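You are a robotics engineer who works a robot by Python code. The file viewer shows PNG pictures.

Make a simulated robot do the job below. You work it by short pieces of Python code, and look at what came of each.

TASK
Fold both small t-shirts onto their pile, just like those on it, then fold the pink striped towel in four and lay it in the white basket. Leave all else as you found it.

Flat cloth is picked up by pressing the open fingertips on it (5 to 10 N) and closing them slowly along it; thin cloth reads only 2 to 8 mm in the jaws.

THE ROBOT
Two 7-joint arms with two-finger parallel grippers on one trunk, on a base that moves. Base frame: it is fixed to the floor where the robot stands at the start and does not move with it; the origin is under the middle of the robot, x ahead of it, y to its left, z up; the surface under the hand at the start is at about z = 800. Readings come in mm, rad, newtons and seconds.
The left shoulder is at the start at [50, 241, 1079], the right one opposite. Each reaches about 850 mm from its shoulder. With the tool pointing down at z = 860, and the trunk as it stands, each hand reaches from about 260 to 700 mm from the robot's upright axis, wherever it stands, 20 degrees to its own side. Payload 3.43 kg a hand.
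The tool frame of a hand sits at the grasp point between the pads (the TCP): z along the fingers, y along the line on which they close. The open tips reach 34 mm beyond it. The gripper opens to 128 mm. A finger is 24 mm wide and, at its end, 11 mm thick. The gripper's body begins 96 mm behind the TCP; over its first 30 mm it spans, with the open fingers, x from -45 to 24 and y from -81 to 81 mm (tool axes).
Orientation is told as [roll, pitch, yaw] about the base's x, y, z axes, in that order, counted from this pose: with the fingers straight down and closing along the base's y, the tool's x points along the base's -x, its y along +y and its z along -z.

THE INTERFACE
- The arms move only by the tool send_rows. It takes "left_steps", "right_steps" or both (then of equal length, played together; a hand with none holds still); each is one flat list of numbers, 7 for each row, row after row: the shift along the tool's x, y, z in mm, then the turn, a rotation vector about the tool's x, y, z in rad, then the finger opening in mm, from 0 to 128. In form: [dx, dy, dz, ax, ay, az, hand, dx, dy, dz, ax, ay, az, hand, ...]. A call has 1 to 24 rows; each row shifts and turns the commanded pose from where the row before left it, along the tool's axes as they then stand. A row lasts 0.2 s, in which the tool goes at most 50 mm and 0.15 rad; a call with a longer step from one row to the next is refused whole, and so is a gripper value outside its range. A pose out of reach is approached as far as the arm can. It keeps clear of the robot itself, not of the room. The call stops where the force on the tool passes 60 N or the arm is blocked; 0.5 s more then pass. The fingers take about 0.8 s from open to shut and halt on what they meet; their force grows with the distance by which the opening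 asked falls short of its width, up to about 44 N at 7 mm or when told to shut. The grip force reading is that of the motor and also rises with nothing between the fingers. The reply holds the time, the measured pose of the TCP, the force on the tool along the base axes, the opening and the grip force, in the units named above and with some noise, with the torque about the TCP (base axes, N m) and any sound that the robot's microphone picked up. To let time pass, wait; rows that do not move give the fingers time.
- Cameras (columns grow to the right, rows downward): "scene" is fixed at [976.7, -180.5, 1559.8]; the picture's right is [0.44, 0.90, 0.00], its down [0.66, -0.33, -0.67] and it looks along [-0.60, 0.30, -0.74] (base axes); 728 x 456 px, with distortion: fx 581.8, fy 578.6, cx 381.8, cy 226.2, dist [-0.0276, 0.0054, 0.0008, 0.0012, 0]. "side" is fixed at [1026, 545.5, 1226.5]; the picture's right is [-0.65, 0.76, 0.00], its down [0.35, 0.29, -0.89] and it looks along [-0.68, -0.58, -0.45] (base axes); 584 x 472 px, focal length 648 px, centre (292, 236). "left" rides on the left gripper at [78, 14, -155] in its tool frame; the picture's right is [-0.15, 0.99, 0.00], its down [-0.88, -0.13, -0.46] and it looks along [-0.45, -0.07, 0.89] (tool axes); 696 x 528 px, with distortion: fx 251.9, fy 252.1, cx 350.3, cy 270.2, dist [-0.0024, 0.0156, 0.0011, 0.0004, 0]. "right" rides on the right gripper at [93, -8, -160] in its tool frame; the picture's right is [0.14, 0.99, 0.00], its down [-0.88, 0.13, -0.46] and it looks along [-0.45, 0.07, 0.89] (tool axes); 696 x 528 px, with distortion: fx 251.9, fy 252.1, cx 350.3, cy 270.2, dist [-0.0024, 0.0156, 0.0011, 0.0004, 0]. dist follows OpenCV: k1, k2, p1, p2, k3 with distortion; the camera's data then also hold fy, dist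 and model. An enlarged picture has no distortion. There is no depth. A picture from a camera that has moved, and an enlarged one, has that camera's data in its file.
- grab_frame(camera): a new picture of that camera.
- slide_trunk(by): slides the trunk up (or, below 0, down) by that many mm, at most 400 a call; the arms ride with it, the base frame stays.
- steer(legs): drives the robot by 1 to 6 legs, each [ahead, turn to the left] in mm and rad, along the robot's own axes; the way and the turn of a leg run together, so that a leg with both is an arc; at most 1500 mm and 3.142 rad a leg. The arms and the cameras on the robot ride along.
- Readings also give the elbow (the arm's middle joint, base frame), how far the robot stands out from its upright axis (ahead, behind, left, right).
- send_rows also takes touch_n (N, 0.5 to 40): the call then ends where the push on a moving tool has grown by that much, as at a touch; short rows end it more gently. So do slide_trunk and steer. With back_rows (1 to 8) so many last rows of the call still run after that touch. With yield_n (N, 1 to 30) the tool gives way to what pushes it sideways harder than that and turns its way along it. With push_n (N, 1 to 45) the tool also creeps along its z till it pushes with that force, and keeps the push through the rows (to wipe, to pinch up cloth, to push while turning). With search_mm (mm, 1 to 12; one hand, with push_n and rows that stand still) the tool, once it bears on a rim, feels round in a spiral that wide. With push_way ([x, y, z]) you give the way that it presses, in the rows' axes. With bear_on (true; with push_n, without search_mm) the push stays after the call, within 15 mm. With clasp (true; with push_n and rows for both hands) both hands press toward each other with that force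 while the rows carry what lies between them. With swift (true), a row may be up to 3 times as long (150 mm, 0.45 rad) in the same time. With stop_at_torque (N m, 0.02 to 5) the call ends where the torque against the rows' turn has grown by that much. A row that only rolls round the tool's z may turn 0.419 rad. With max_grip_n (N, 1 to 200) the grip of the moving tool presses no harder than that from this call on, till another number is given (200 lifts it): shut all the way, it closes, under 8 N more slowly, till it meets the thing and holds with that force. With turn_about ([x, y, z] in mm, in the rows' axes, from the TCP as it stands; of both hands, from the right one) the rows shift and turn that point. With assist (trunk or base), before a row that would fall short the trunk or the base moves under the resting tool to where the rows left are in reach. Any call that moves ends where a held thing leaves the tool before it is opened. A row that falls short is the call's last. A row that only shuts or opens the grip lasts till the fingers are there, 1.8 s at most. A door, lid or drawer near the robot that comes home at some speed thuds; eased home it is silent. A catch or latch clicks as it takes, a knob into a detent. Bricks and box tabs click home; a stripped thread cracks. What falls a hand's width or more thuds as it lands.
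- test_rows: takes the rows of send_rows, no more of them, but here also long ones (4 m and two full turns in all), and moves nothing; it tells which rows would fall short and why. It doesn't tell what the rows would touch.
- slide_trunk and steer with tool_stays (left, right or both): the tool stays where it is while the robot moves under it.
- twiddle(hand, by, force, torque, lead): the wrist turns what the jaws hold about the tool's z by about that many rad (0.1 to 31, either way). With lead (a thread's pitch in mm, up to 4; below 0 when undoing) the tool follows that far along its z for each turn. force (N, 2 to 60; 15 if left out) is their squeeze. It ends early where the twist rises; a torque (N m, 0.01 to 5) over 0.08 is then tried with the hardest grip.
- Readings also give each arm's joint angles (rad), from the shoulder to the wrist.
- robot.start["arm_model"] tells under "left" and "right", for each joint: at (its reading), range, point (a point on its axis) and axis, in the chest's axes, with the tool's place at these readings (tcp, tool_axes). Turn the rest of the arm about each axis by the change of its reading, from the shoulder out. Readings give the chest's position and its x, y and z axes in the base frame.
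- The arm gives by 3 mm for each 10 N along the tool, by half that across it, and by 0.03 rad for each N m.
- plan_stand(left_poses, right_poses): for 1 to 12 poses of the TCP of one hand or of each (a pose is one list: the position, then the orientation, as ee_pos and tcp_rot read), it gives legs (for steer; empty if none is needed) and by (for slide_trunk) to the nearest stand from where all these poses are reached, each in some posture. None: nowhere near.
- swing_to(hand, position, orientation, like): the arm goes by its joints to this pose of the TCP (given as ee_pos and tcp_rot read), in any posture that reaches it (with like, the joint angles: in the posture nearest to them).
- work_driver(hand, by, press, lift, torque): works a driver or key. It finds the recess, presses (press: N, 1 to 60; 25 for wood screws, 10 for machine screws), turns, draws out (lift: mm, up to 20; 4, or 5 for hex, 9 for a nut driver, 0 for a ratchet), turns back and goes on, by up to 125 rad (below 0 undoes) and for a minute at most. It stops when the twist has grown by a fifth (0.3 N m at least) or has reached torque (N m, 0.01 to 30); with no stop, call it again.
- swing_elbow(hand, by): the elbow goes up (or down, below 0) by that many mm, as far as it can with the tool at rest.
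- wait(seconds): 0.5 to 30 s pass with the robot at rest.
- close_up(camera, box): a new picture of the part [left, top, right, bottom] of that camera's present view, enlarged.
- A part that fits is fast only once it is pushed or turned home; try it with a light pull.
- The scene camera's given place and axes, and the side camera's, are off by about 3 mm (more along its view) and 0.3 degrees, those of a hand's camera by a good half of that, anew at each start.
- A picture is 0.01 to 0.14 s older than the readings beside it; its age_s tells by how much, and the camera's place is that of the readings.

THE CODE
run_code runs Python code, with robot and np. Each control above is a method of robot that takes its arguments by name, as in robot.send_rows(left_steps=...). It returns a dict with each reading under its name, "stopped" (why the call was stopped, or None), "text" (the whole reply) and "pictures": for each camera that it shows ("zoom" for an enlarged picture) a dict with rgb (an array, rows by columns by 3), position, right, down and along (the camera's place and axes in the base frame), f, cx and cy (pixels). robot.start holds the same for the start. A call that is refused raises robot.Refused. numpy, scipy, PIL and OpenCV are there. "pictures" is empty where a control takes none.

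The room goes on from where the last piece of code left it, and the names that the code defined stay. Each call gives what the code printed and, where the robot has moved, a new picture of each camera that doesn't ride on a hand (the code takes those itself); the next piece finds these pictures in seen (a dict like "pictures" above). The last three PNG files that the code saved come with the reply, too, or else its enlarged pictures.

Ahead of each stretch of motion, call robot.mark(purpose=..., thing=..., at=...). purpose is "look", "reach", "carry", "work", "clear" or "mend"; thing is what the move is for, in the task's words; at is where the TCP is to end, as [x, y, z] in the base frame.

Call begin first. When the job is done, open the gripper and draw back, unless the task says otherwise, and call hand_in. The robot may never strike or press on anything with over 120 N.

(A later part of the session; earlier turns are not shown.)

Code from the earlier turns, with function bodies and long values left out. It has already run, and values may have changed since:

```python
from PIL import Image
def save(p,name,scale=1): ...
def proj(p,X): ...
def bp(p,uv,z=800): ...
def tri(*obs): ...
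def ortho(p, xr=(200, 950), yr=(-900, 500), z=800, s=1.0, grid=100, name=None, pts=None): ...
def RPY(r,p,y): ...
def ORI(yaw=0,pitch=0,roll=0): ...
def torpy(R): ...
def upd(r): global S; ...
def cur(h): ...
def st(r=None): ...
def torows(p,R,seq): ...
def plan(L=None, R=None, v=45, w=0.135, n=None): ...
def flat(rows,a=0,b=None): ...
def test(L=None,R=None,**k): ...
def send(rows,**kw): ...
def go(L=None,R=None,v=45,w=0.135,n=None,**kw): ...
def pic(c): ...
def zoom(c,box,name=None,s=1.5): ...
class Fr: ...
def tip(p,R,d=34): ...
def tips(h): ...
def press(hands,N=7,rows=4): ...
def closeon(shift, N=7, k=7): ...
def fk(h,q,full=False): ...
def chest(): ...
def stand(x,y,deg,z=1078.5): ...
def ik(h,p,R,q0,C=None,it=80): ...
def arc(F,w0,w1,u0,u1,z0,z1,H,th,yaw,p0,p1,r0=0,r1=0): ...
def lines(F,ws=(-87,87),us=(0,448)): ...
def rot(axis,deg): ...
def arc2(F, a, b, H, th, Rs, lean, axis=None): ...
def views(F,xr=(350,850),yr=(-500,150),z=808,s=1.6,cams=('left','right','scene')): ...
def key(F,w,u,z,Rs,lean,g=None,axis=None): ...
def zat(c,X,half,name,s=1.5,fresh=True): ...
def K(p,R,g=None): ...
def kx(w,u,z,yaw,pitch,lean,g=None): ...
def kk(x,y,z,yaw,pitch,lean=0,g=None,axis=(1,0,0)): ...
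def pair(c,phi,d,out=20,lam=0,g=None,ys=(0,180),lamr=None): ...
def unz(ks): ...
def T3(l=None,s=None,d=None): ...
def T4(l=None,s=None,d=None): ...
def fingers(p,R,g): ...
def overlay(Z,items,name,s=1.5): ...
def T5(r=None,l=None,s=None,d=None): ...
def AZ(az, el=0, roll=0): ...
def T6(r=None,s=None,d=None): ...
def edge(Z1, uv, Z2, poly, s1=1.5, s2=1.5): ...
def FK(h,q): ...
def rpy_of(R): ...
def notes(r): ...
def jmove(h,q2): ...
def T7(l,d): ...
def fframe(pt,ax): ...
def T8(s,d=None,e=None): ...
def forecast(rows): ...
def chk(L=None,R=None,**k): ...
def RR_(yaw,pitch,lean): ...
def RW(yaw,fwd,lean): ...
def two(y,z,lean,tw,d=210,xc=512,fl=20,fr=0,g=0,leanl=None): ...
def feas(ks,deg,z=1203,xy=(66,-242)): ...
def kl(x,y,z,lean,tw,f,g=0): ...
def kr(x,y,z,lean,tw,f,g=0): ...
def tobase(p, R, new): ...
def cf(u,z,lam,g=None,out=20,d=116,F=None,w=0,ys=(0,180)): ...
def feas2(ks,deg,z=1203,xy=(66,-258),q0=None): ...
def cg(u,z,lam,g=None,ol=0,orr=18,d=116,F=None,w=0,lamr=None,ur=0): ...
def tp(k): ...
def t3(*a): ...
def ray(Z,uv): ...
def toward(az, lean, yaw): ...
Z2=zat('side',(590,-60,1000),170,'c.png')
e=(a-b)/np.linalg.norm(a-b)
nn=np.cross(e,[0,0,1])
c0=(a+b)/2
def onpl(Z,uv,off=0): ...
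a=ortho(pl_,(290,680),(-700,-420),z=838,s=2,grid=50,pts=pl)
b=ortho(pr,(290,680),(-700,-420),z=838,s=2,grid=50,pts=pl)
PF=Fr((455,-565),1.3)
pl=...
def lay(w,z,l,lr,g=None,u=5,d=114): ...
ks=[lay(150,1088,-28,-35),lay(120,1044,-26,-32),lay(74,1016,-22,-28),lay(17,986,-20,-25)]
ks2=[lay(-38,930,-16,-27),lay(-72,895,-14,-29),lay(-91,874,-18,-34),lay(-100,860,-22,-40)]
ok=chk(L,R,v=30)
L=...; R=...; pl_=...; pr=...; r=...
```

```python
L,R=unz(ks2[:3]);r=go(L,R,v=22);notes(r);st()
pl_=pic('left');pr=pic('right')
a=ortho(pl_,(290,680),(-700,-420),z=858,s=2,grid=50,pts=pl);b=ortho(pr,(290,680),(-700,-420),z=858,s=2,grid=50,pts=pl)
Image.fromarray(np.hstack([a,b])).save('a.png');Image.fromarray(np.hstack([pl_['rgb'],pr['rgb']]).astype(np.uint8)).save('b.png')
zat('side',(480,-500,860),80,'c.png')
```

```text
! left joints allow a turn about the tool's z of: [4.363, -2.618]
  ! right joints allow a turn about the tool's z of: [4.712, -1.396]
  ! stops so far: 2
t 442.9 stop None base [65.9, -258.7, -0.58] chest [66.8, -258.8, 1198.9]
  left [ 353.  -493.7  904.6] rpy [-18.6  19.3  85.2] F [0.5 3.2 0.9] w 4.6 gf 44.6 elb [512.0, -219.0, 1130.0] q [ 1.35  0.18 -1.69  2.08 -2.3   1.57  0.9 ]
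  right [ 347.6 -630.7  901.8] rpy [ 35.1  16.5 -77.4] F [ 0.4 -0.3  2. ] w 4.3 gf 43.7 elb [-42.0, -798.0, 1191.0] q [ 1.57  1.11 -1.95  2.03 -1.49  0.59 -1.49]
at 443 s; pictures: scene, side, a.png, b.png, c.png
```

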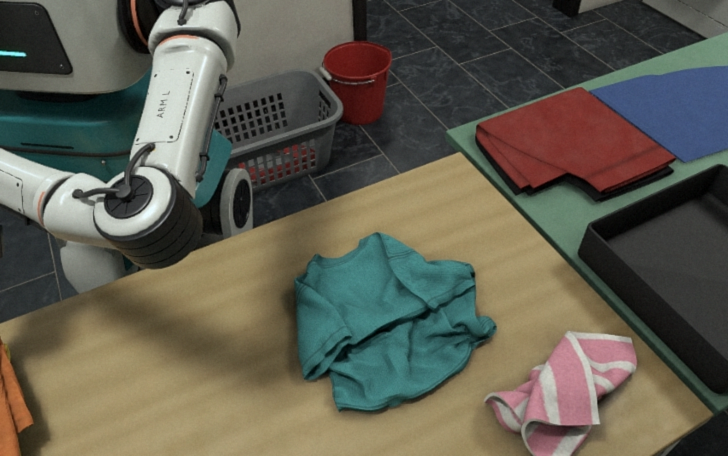

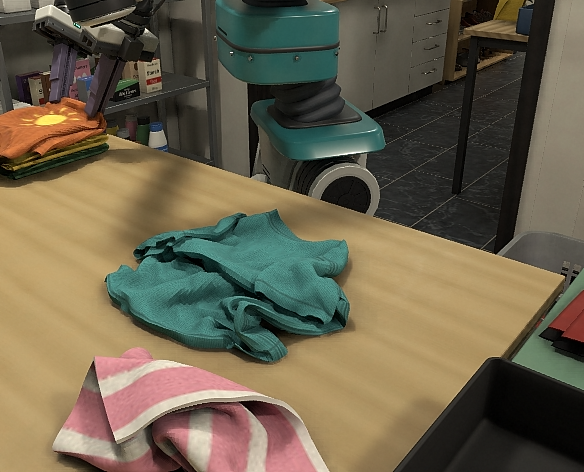

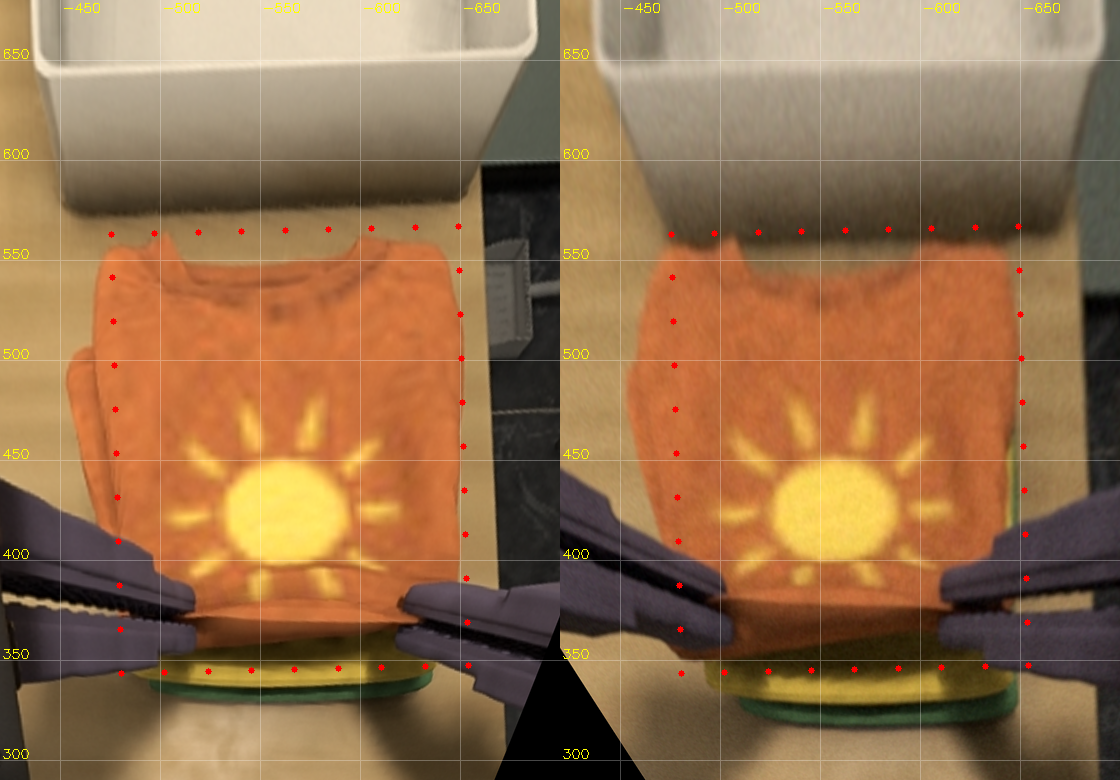

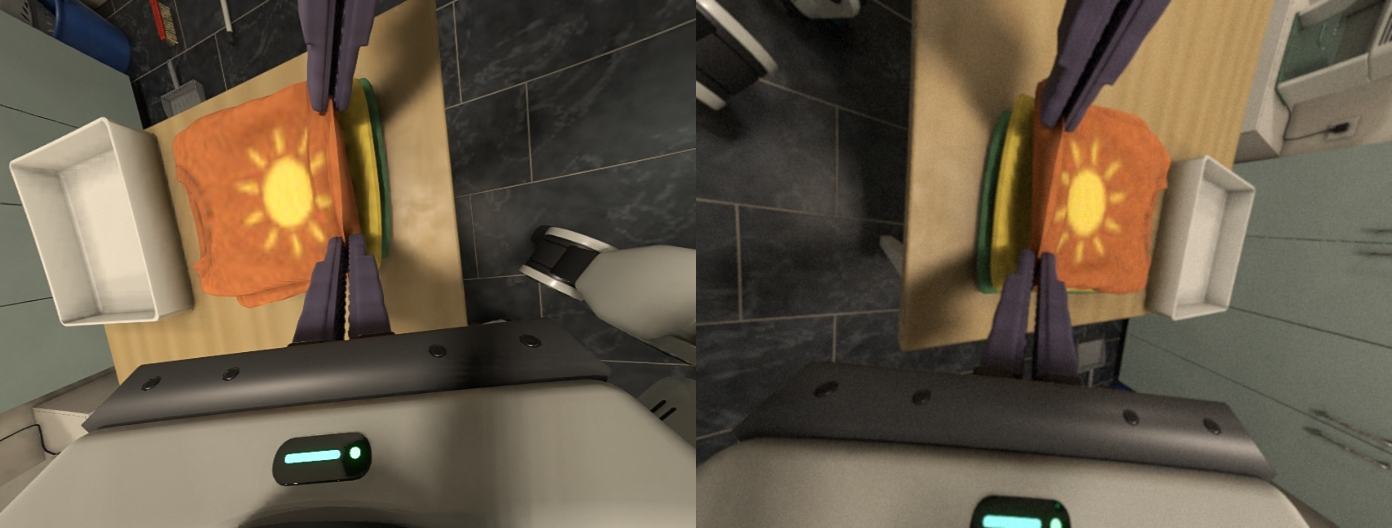

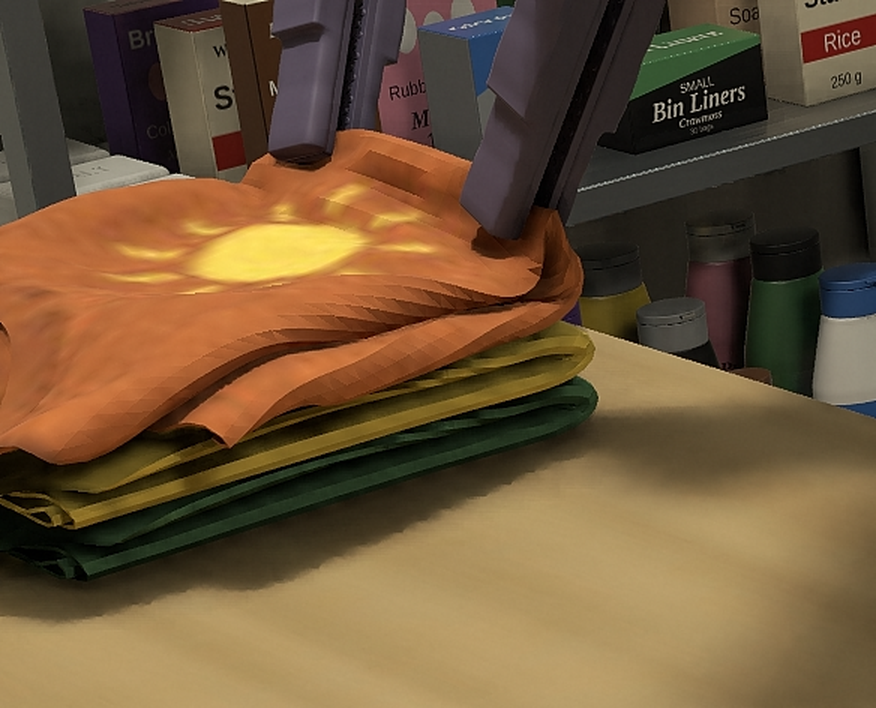

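```python
ks=[lay(-97,864,-22,-40,u=0),lay(-100,864,-22,-40,30,u=0),lay(-120,866,-18,-34,30,u=0),lay(-122,895,-14,-28,30,u=0),lay(-60,975,-8,-12,30,u=0,d=150)]
L,R=unz(ks)
if chk(L,R,n=[2,3,2,2,0]):
    r=go(L[:1],R[:1],n=[2])
    robot.mark(purpose='clear',thing='orange t-shirt',at=[float(v) for v in L[-1][0]])
    r=go(L[1:],R[1:],n=[3,2,2,0]);notes(r);st()
    pl_=pic('left');pr=pic('right')
    a=ortho(pl_,(290,680),(-700,-420),z=858,s=2,grid=50,pts=pl);b=ortho(pr,(290,680),(-700,-420),z=858,s=2,grid=50,pts=pl)
    Image.fromarray(np.hstack([a,b])).save('a.png');Image.fromarray(np.hstack([pl_['rgb'],pr['rgb']]).astype(np.uint8)).save('b.png')
    zat('side',(480,-500,860),80,'c.png')
```

```text
12 rows; every row is in reach
   left lowest elbow (6, array([ 496., -243., 1121.])) limit margin (np.float64(0.37), 'j6', 3) q end [ 1.46  0.37 -1.38  2.1  -1.91  1.59  0.7 ]
   right lowest elbow (1, array([ -66., -795., 1180.])) limit margin (np.float64(0.43), 'j4', 7) q end [ 1.81  0.8  -1.82  1.64 -1.1   1.22 -1.47]
  ! left joints allow a turn about the tool's z of: [3.665, -2.443]
  ! right joints allow a turn about the tool's z of: [4.712, -1.571]
  ! stops so far: 2
t 446.4 stop None base [65.9, -258.7, -0.58] chest [66.9, -258.8, 1198.7]
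  left [ 387.5 -479.8 1006.3] rpy [-8.9 19.8 88.2] F [-1.5  2.2 -0.7] w 30.0 gf 0.0 elb [538.0, -169.0, 1170.0] q [ 1.46  0.36 -1.37  2.11 -1.92  1.59  0.7 ]
  right [ 390.6 -653.5 1006.5] rpy [ 12.8  19.7 -84.1] F [-0.4 -2.3  0.1] w 29.4 gf 0.0 elb [51.0, -786.0, 1246.0] q [ 1.8   0.8  -1.82  1.64 -1.09  1.22 -1.47]
at 446 s; pictures: scene, side, a.png, b.png, c.png
```

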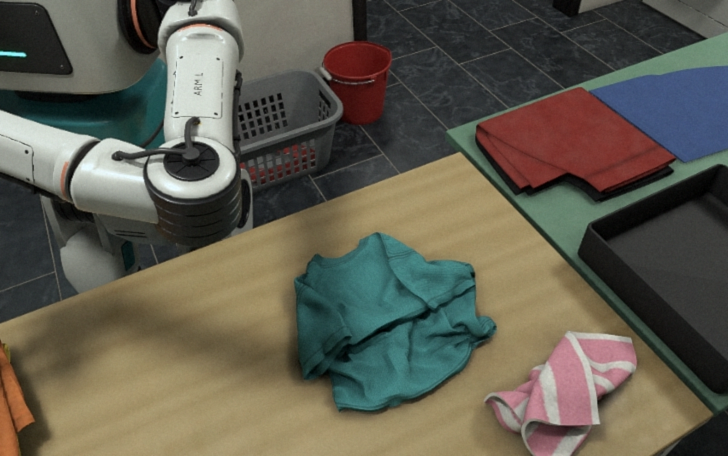

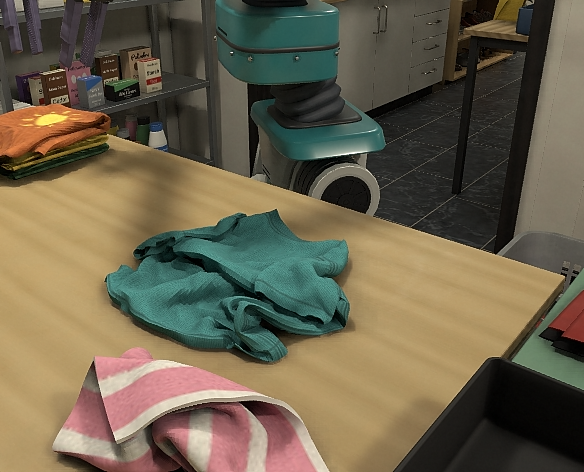

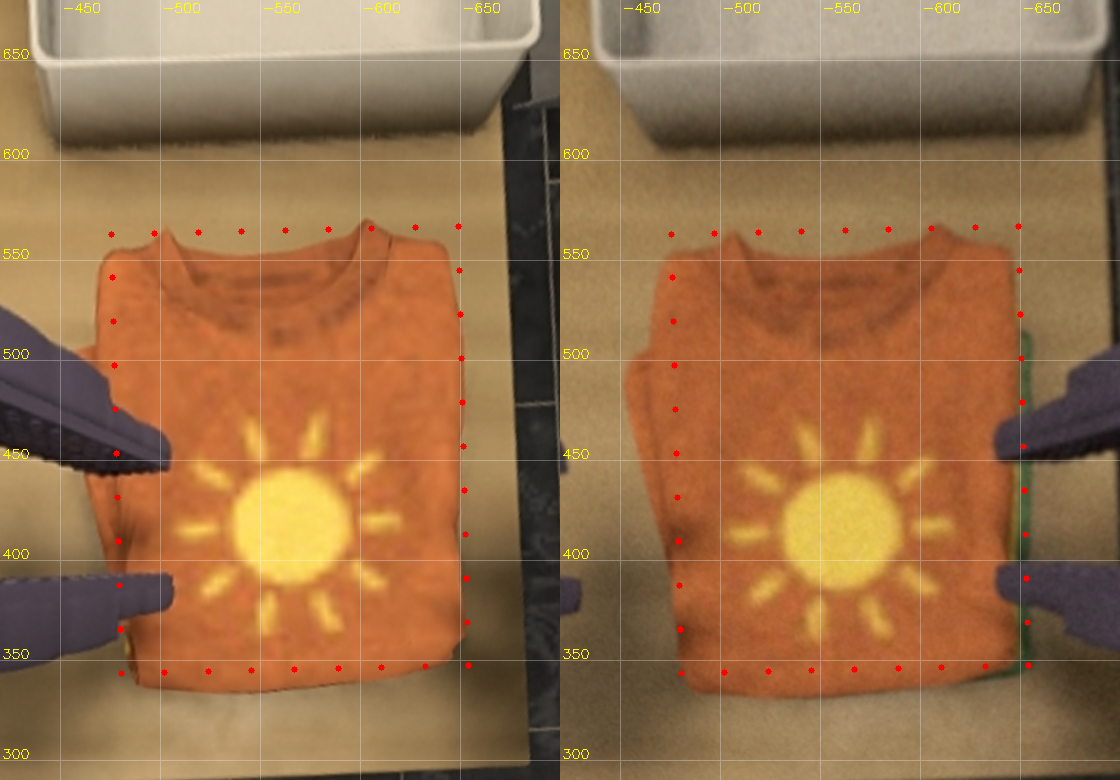

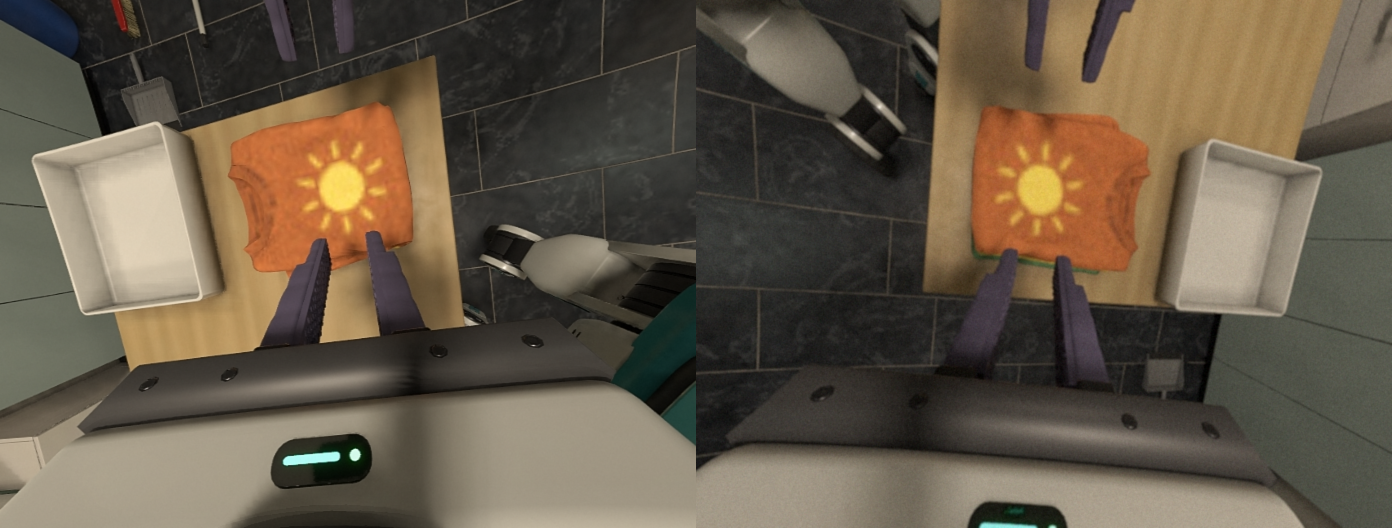

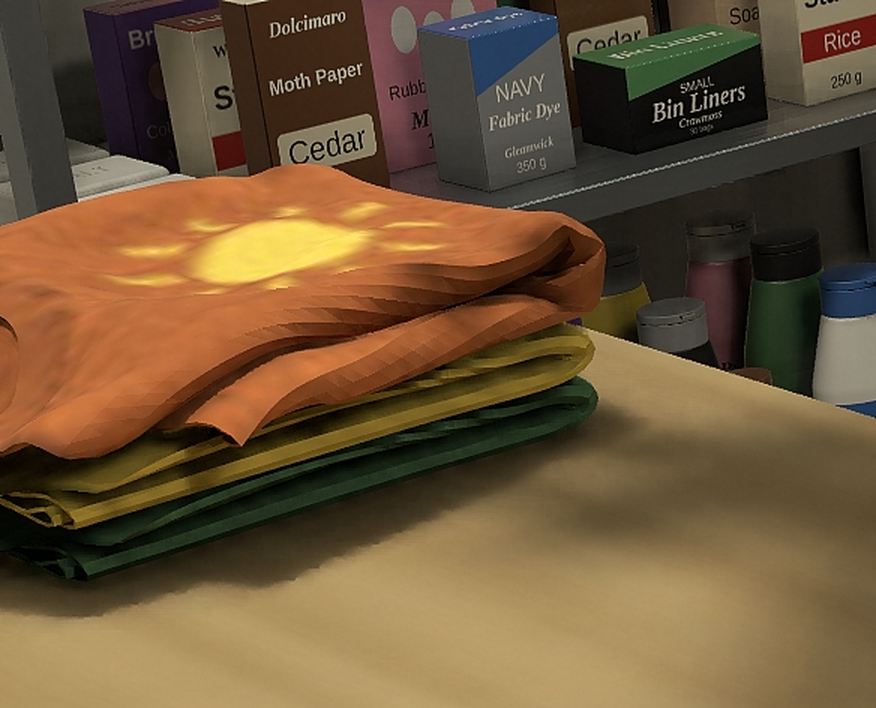

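```python
Rt=RW(91,0,-18)
L=[K((462,-436,900),Rt,26),K((476,-430,834),Rt,26),K((494,-465,834),Rt,26),K((492,-430,846),Rt,26),K((455,-410,930),RW(91,0,-14),30)]
if chk(L,None,n=[0,2,5,2,0]):
    robot.mark(purpose='work',thing='orange t-shirt',at=[494,-455,866])
    r=go(L,None,n=[0,2,5,2,0]);notes(r);st()
    pl_=pic('left');pr=pic('right')
    a=ortho(pl_,(290,680),(-700,-420),z=850,s=2,grid=50,pts=pl);b=ortho(pr,(290,680),(-700,-420),z=858,s=2,grid=50,pts=pl)
    Image.fromarray(np.hstack([a,b])).save('a.png')
    zat('side',(480,-500,860),80,'c.png')
```

```text
15 rows; every row is in reach
   left lowest elbow (9, array([ 536.,  -84., 1103.])) limit margin (np.float64(0.4), 'j4', 0) q end [ 1.36  0.71 -1.35  2.1  -1.76  1.49  0.39]
  ! left joints allow a turn about the tool's z of: [3.316, -2.618]
  ! stops so far: 2
t 450.0 stop None base [65.9, -258.7, -0.58] chest [66.8, -258.9, 1199.2]
  left [ 455.3 -401.5  963.1] rpy [ 0.3 13.9 91.2] F [0.4 1.7 0.2] w 29.0 gf 0.0 elb [546.0, -61.0, 1150.0] q [ 1.35  0.71 -1.35  2.1  -1.76  1.49  0.4 ]
  right [ 390.2 -653.9 1006. ] rpy [ 12.9  19.7 -84.1] F [-1.  -2.1  0.4] w 29.4 gf 0.0 elb [50.0, -786.0, 1247.0] q [ 1.8   0.8  -1.82  1.64 -1.1   1.22 -1.47]
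at 450 s; pictures: scene, side, a.png, c.png
```

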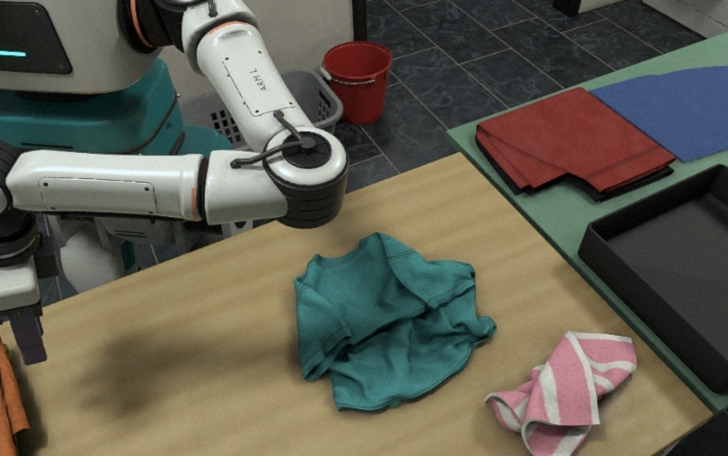

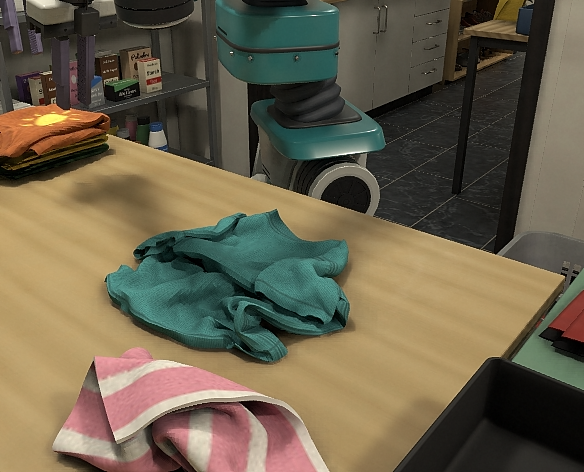

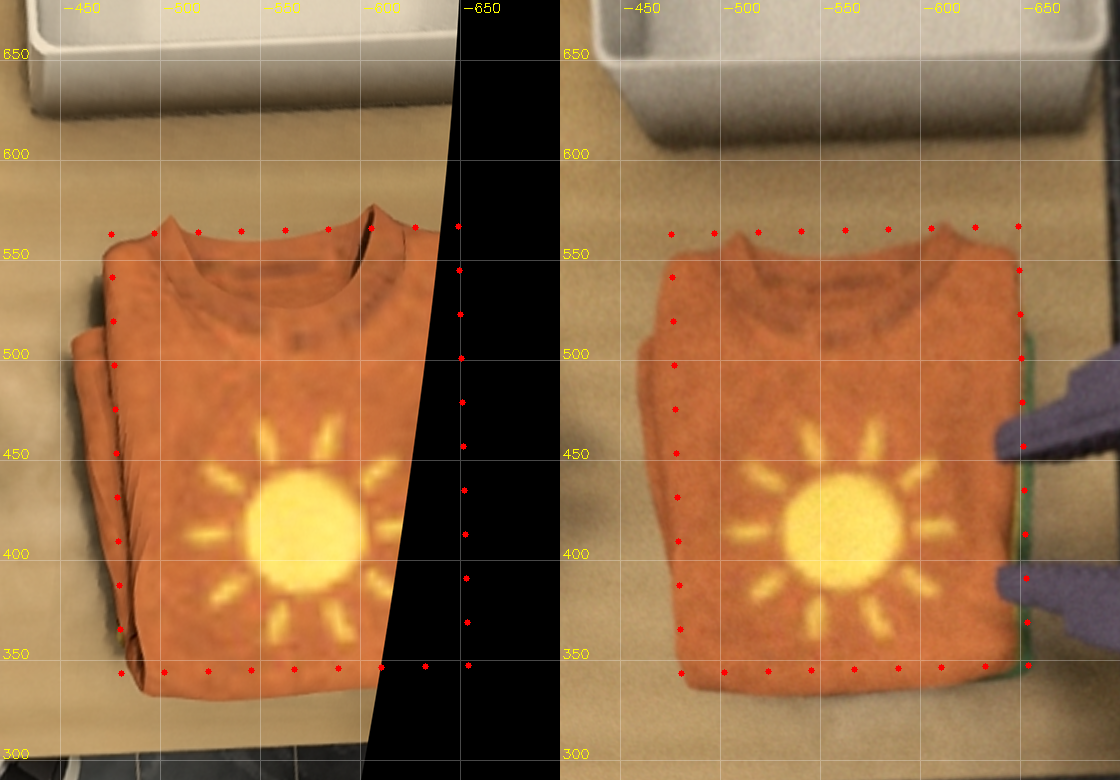

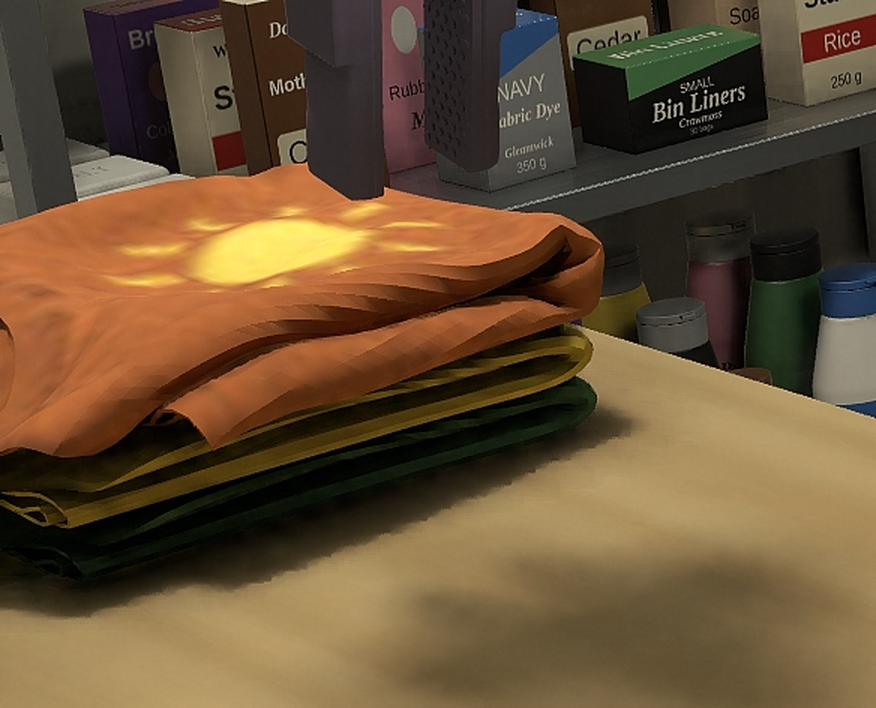

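```python
Z1=zat('scene',(425,30,820),75,'b.png');Z2=zat('side',(425,30,820),90,'c.png')
ortho(Z1,(360,560),(-110,180),z=812,s=3.5,grid=50,name='a.png')
```

```text
at 450 s; pictures: b.png, c.png, a.png
```

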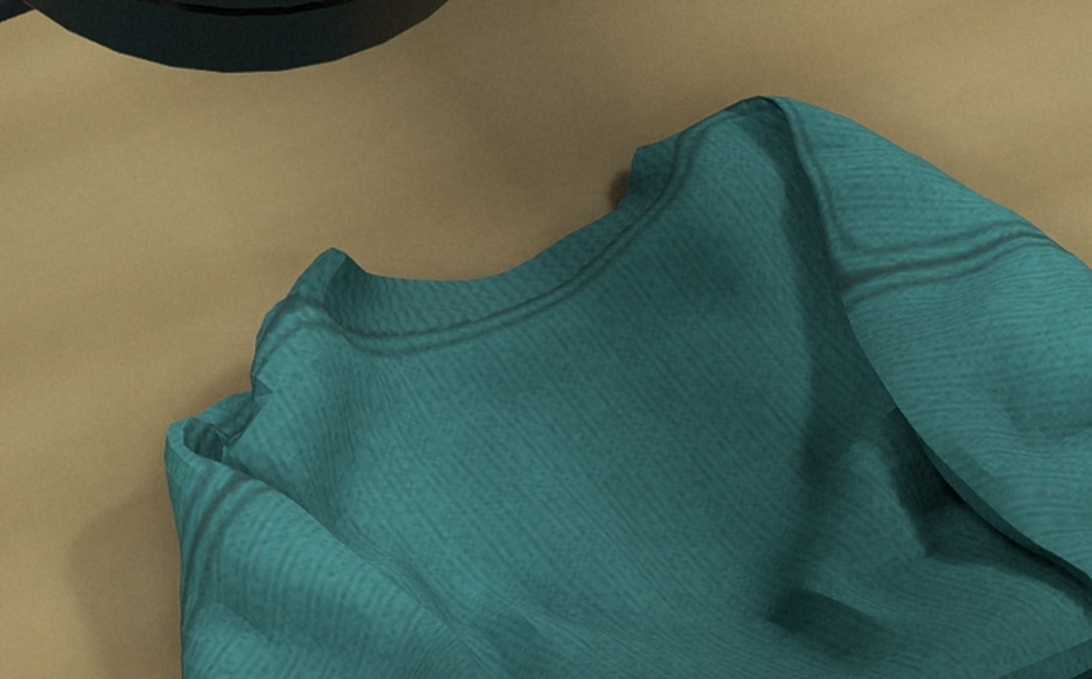

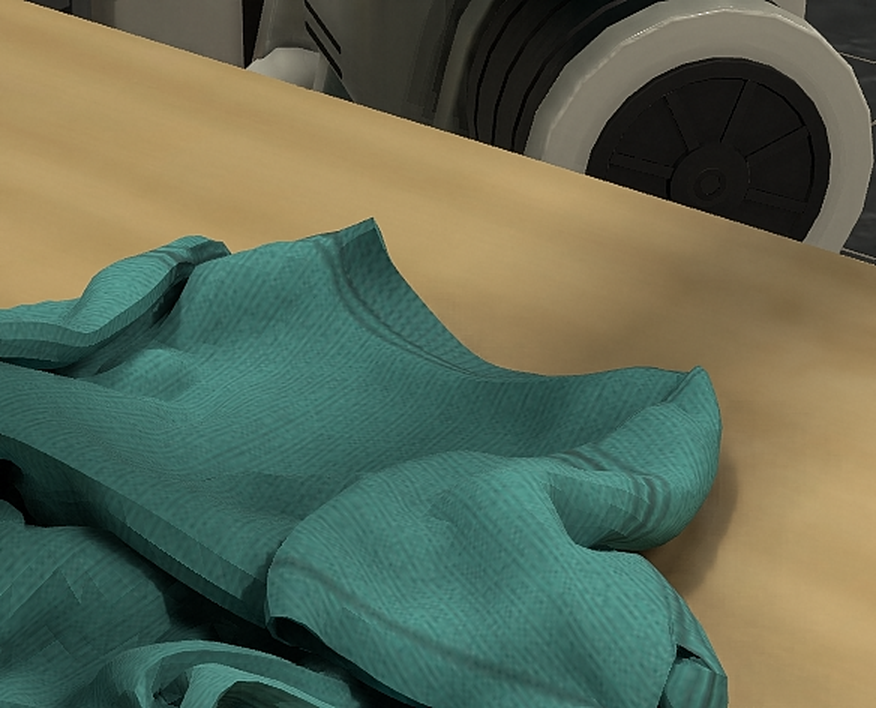

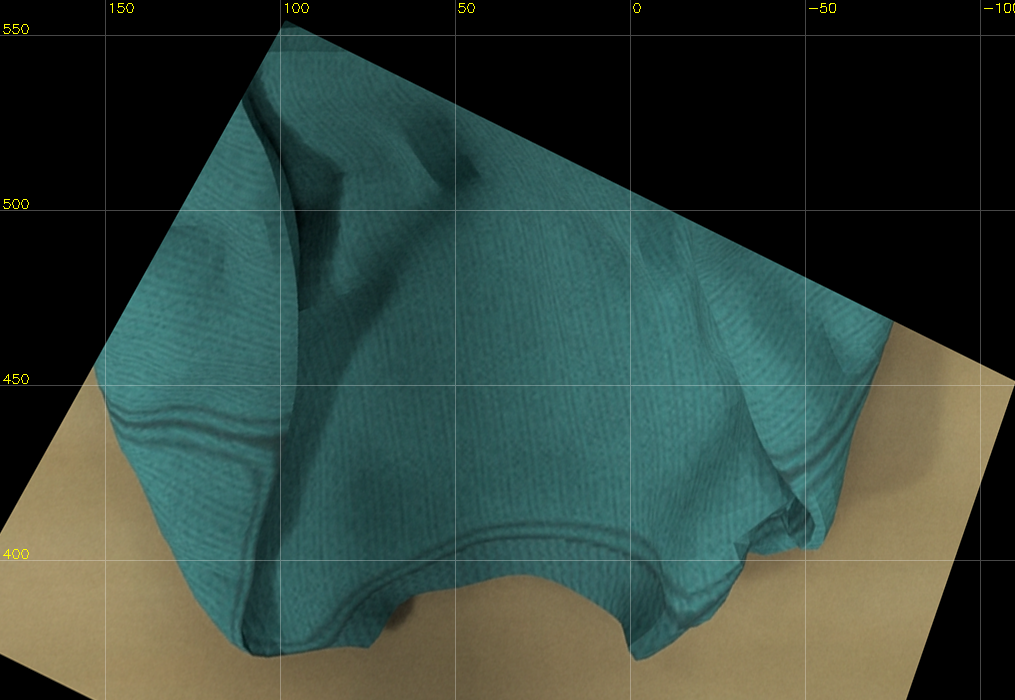

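```python
cL=t3((Z1,(768,97)),(Z2,(700,368)));cR=t3((Z1,(175,425)),(Z2,(200,237)));tR=t3((Z1,(333,248)),(Z2,(374,218)))
print(cL,cR,tR,t3((Z1,(850,285)),(Z2,(575,455))))
def hl(x,y,z,lam,ol,orr,phi=5,d=180,g=None,lamr=None):
    # left far, right near, cameras inward; lam>0: fingers toward +y
    Z=rot((0,0,1),phi);e=Z[:,0];c=np.array((x,y,z),float)
    Rl=Z@rot((1,0,0),lam)@rot((0,1,0),ol)@ORI(0);Rr=Z@rot((1,0,0),lam if lamr is None else lamr)@rot((0,1,0),-orr)@ORI(180)
    return K(c+e*d/2,Rl,g),K(c-e*d/2,Rr,g)
ks=[pair((410,35,830),95,170,15,0),pair((520,10,1100),90,175,15,-20),pair((540,-60,1265),70,180,12,-30),hl(520,-250,1265,-35,0,15,35),hl(490,-385,1240,-40,0,15),hl(480,-300,1150,-40,0,15),hl(470,-170,1020,-30,0,15),hl(460,-60,900,-15,5,10),hl(455,10,830,-5,10,5)]
for dg in (30,22,12,0):feas2(ks,dg)
```

```text
(array([393.5, 100.7, 830.6]), [3.4, 3.4]) (array([426.5, -58.2, 834.6]), [4.3, 4.3]) (array([403. , -11. , 845.8]), [3.1, 3.1]) (array([444.7,  96.4, 822.1]), [2.0, 2.0])
30
   1203
   left 0/0.61 j6 | 0/0.44 j6 | 0/0.31 j6 | 0/0.15 j2 | 82/0.02 j2 | 0/0.04 j2 | 0/0.33 j2 | 0/0.17 j7 | 8/0.02 j7
   right 0/0.45 j3 | 0/0.60 j4 | 0/0.31 j6 | 0/0.06 j6 | 26/0.02 j1 | 0/0.20 j1 | 0/0.22 j2 | 0/0.05 j2 | 0/0.02 j2
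22
   1203
   left 0/0.66 j6 | 0/0.43 j6 | 0/0.29 j6 | 0/0.38 j2 | 27/0.02 j2 | 0/0.30 j2 | 0/0.44 j7 | 0/0.30 j7 | 0/0.16 j7
   right 0/0.47 j3 | 0/0.70 j3 | 0/0.38 j6 | 0/0.12 j1 | 0/0.02 j1 | 0/0.21 j1 | 0/0.09 j2 | 0/0.02 j2 | 0/0.02 j2
12
   1203
   left 0/0.68 j4 | 0/0.42 j6 | 0/0.24 j6 | 0/0.41 j6 | 0/0.16 j2 | 0/0.51 j2 | 0/0.52 j6 | 0/0.45 j6 | 0/0.39 j7
   right 0/0.34 j2 | 0/0.51 j2 | 0/0.43 j1 | 0/0.18 j1 | 0/0.09 j6 | 0/0.24 j1 | 0/0.02 j2 | 5/0.02 j2 | 43/0.02 j2
0
   1203
   left 0/0.52 j4 | 0/0.40 j6 | 0/0.13 j6 | 0/0.32 j6 | 0/0.46 j6 | 0/0.52 j6 | 0/0.50 j6 | 0/0.44 j6 | 0/0.40 j6
   right 0/0.11 j2 | 0/0.28 j2 | 0/0.28 j2 | 0/0.25 j1 | 0/0.13 j6 | 0/0.20 j2 | 27/0.02 j2 | 96/0.02 j2 | 114/0.02 j2
at 450 s; pictures: none, as the robot has not moved
```

```python
robot.mark(purpose='reach',thing='teal t-shirt',at=[395,99,840])
r=upd(robot.steer(legs=[[0,0.74]]));notes(r);st()
RLg=toward(-49,18,131);RRg=toward(72,18,-108)
pL=np.array((402,91,809.));pR=np.array((425,-40,809.))
L=[K((385,95,885),RLg,40),K(pL-RLg[:,2]*40,RLg,40)];R=[K((430,-75,895),RRg,42),K(pR-RRg[:,2]*42,RRg,42)]
if chk(L+[K(pL,RLg,40)],R+[K(pR,RRg,42)]):
    r=go(L,R);notes(r);st()
    ZL=zat('left',pL,110,'b.png');ZR=zat('right',pR,110,'a.png');overlay(ZL,[(pL,RLg,40)],'b.png');overlay(ZR,[(pR,RRg,42)],'a.png')
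    Z2=zat('side',(425,30,820),90,'c.png');overlay(Z2,[(pL,RLg,40),(pR,RRg,42)],'c.png')
```

```text
! stops so far: 2
t 452.6 stop None base [66.9, -258.1, 0.163] chest [66.6, -258.8, 1199.2]
  left [ 449.8 -102.5  963.4] rpy [  0.2  13.9 133.6] F [-1.7  1.1  0.7] w 30.0 gf 0.1 elb [288.0, 210.0, 1150.0] q [ 1.35  0.7  -1.35  2.1  -1.77  1.5   0.4 ]
  right [ 571.6 -332.1 1005.8] rpy [ 12.9  19.6 -41.8] F [-0.4 -0.3  0.2] w 29.4 gf 0.1 elb [410.0, -659.0, 1246.0] q [ 1.8   0.8  -1.82  1.64 -1.1   1.22 -1.47]
12 rows; every row is in reach
   left lowest elbow (0, array([ 266.,  229., 1149.])) limit margin (np.float64(0.26), 'j4', 5) q end [ 1.03  1.37 -1.45  2.08 -1.77  0.97 -0.32]
   right lowest elbow (11, array([ 440., -370., 1226.])) limit margin (np.float64(0.22), 'j2', 11) q end [ 1.69 -0.18 -2.13  1.55 -1.66  0.74  0.71]
  ! left joints allow a turn about the tool's z of: [2.618, -3.316]
  ! right joints allow a turn about the tool's z of: [2.269, -3.665]
  ! stops so far: 2
t 455.7 stop None base [66.9, -258.1, 0.163] chest [66.6, -259.0, 1200.1]
  left [386.8 108.4 879.6] rpy [-1.00e-01  1.78e+01  1.31e+02] F [-1.8  1.3  1.5] w 39.9 gf 0.1 elb [80.0, 297.0, 1176.0] q [ 1.06  1.45 -1.37  2.13 -1.68  1.05 -0.35]
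  right [417.3 -62.6 881.2] rpy [-1.00e-01  1.83e+01 -1.08e+02] F [-0.2 -2.5  0.8] w 47.5 gf 0.0 elb [445.0, -391.0, 1252.0] q [ 1.77 -0.11 -2.06  1.67 -1.64  0.79  0.73]
at 456 s; pictures: scene, side, b.png, a.png, c.png
```

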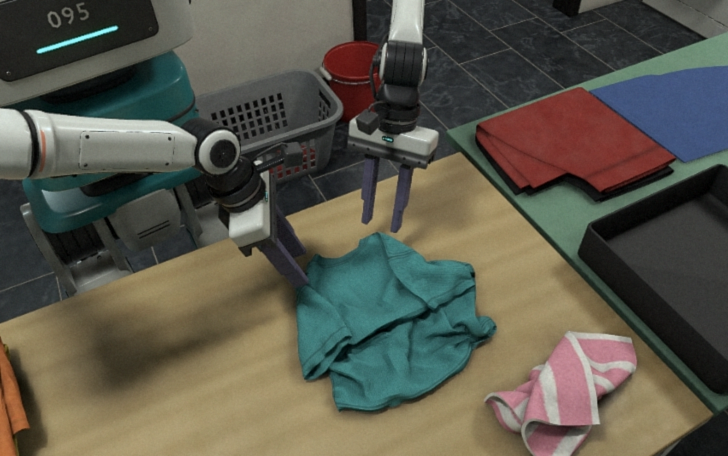

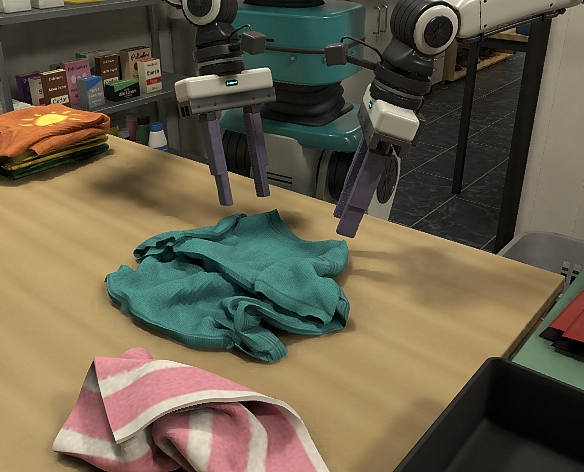

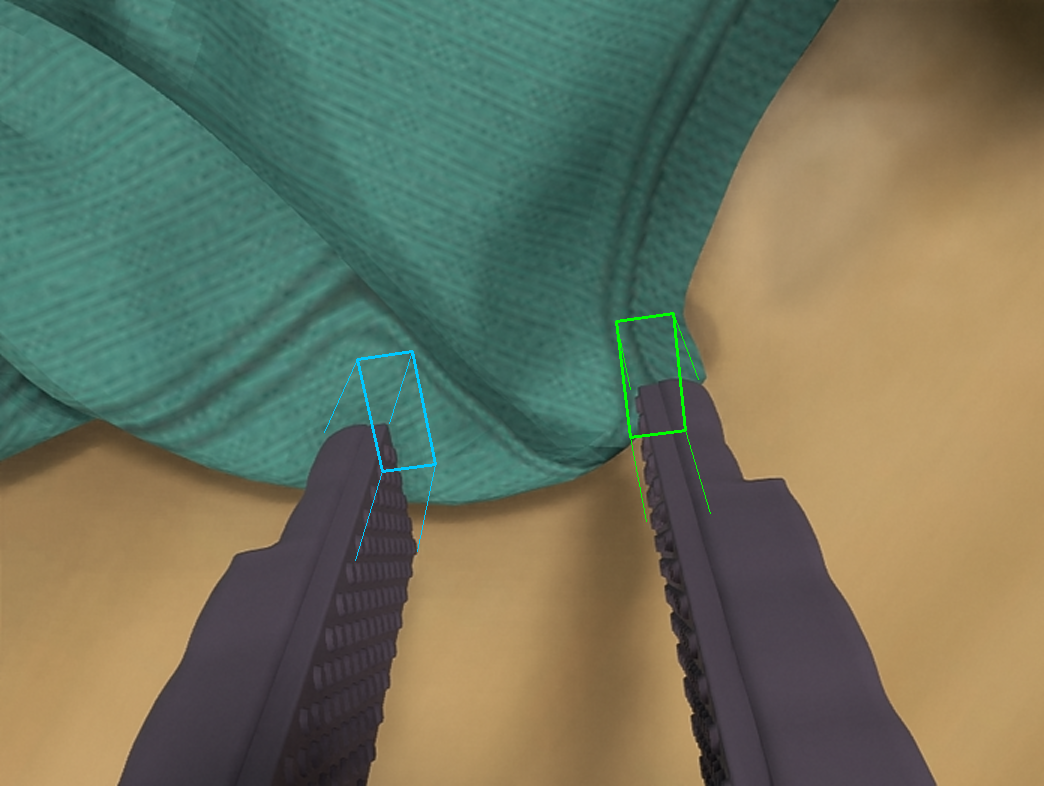

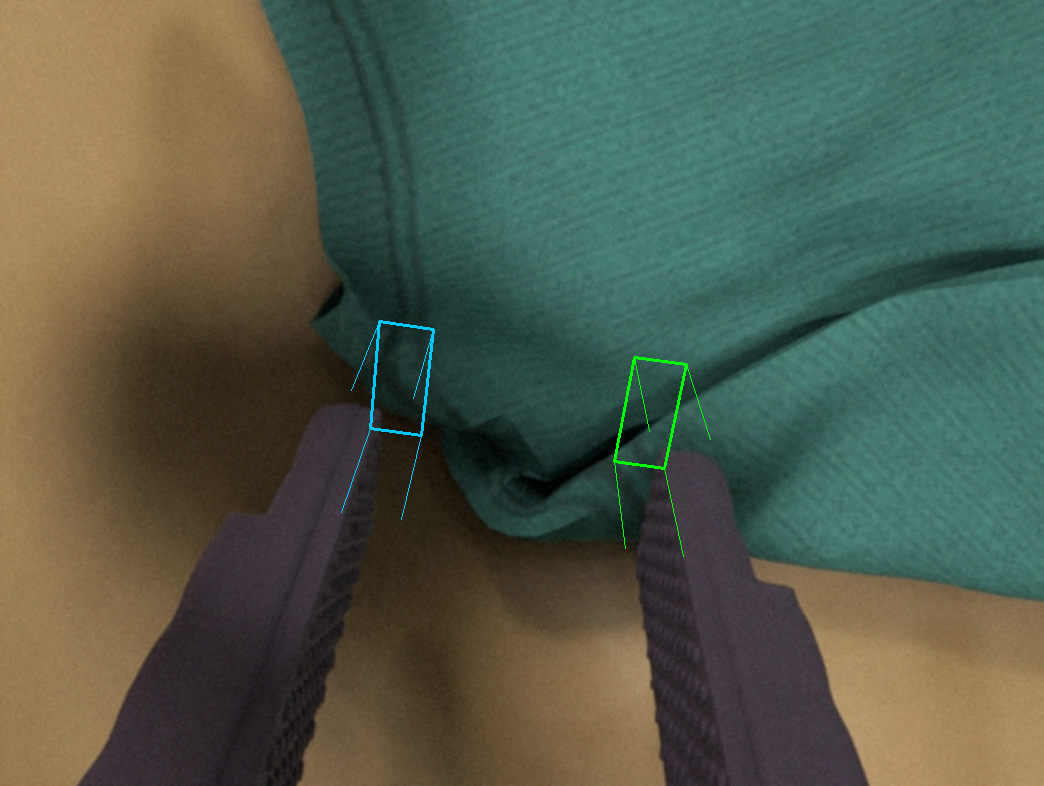

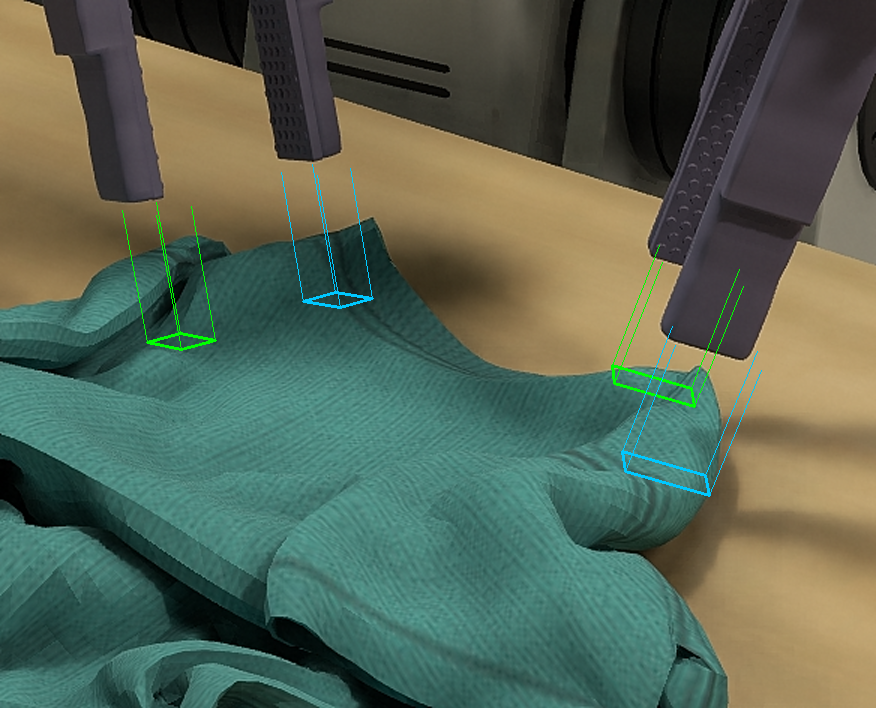

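```python
pL=np.array((396,99,809.));pR=np.array((419,-51,810.))
r=go([K(pL-RLg[:,2]*22,RLg,40),K(pL,RLg,40)],[K(pR-RRg[:,2]*28,RRg,44),K(pR,RRg,44)],n=[2,2]);st()
ZL=zat('left',pL,110,'b.png');ZR=zat('right',pR,110,'a.png');Z2=zat('side',(425,30,820),90,'c.png')
```

```text
t 457.3 stop None base [66.9, -258.1, 0.163] chest [66.6, -259.0, 1200.0]
  left [389.3 106.3 841.4] rpy [-1.00e-01  1.78e+01  1.31e+02] F [-0.9  2.2  0.7] w 39.9 gf 0.0 elb [91.0, 295.0, 1163.0] q [ 0.99  1.4  -1.41  2.08 -1.76  0.96 -0.34]
  right [415.9 -60.6 843.1] rpy [ 1.000e-01  1.770e+01 -1.079e+02] F [ 0.  -2.5 -0.3] w 43.6 gf 0.0 elb [444.0, -379.0, 1227.0] q [ 1.7  -0.15 -2.12  1.61 -1.7   0.76  0.75]
at 457 s; pictures: scene, side, b.png, a.png, c.png
```

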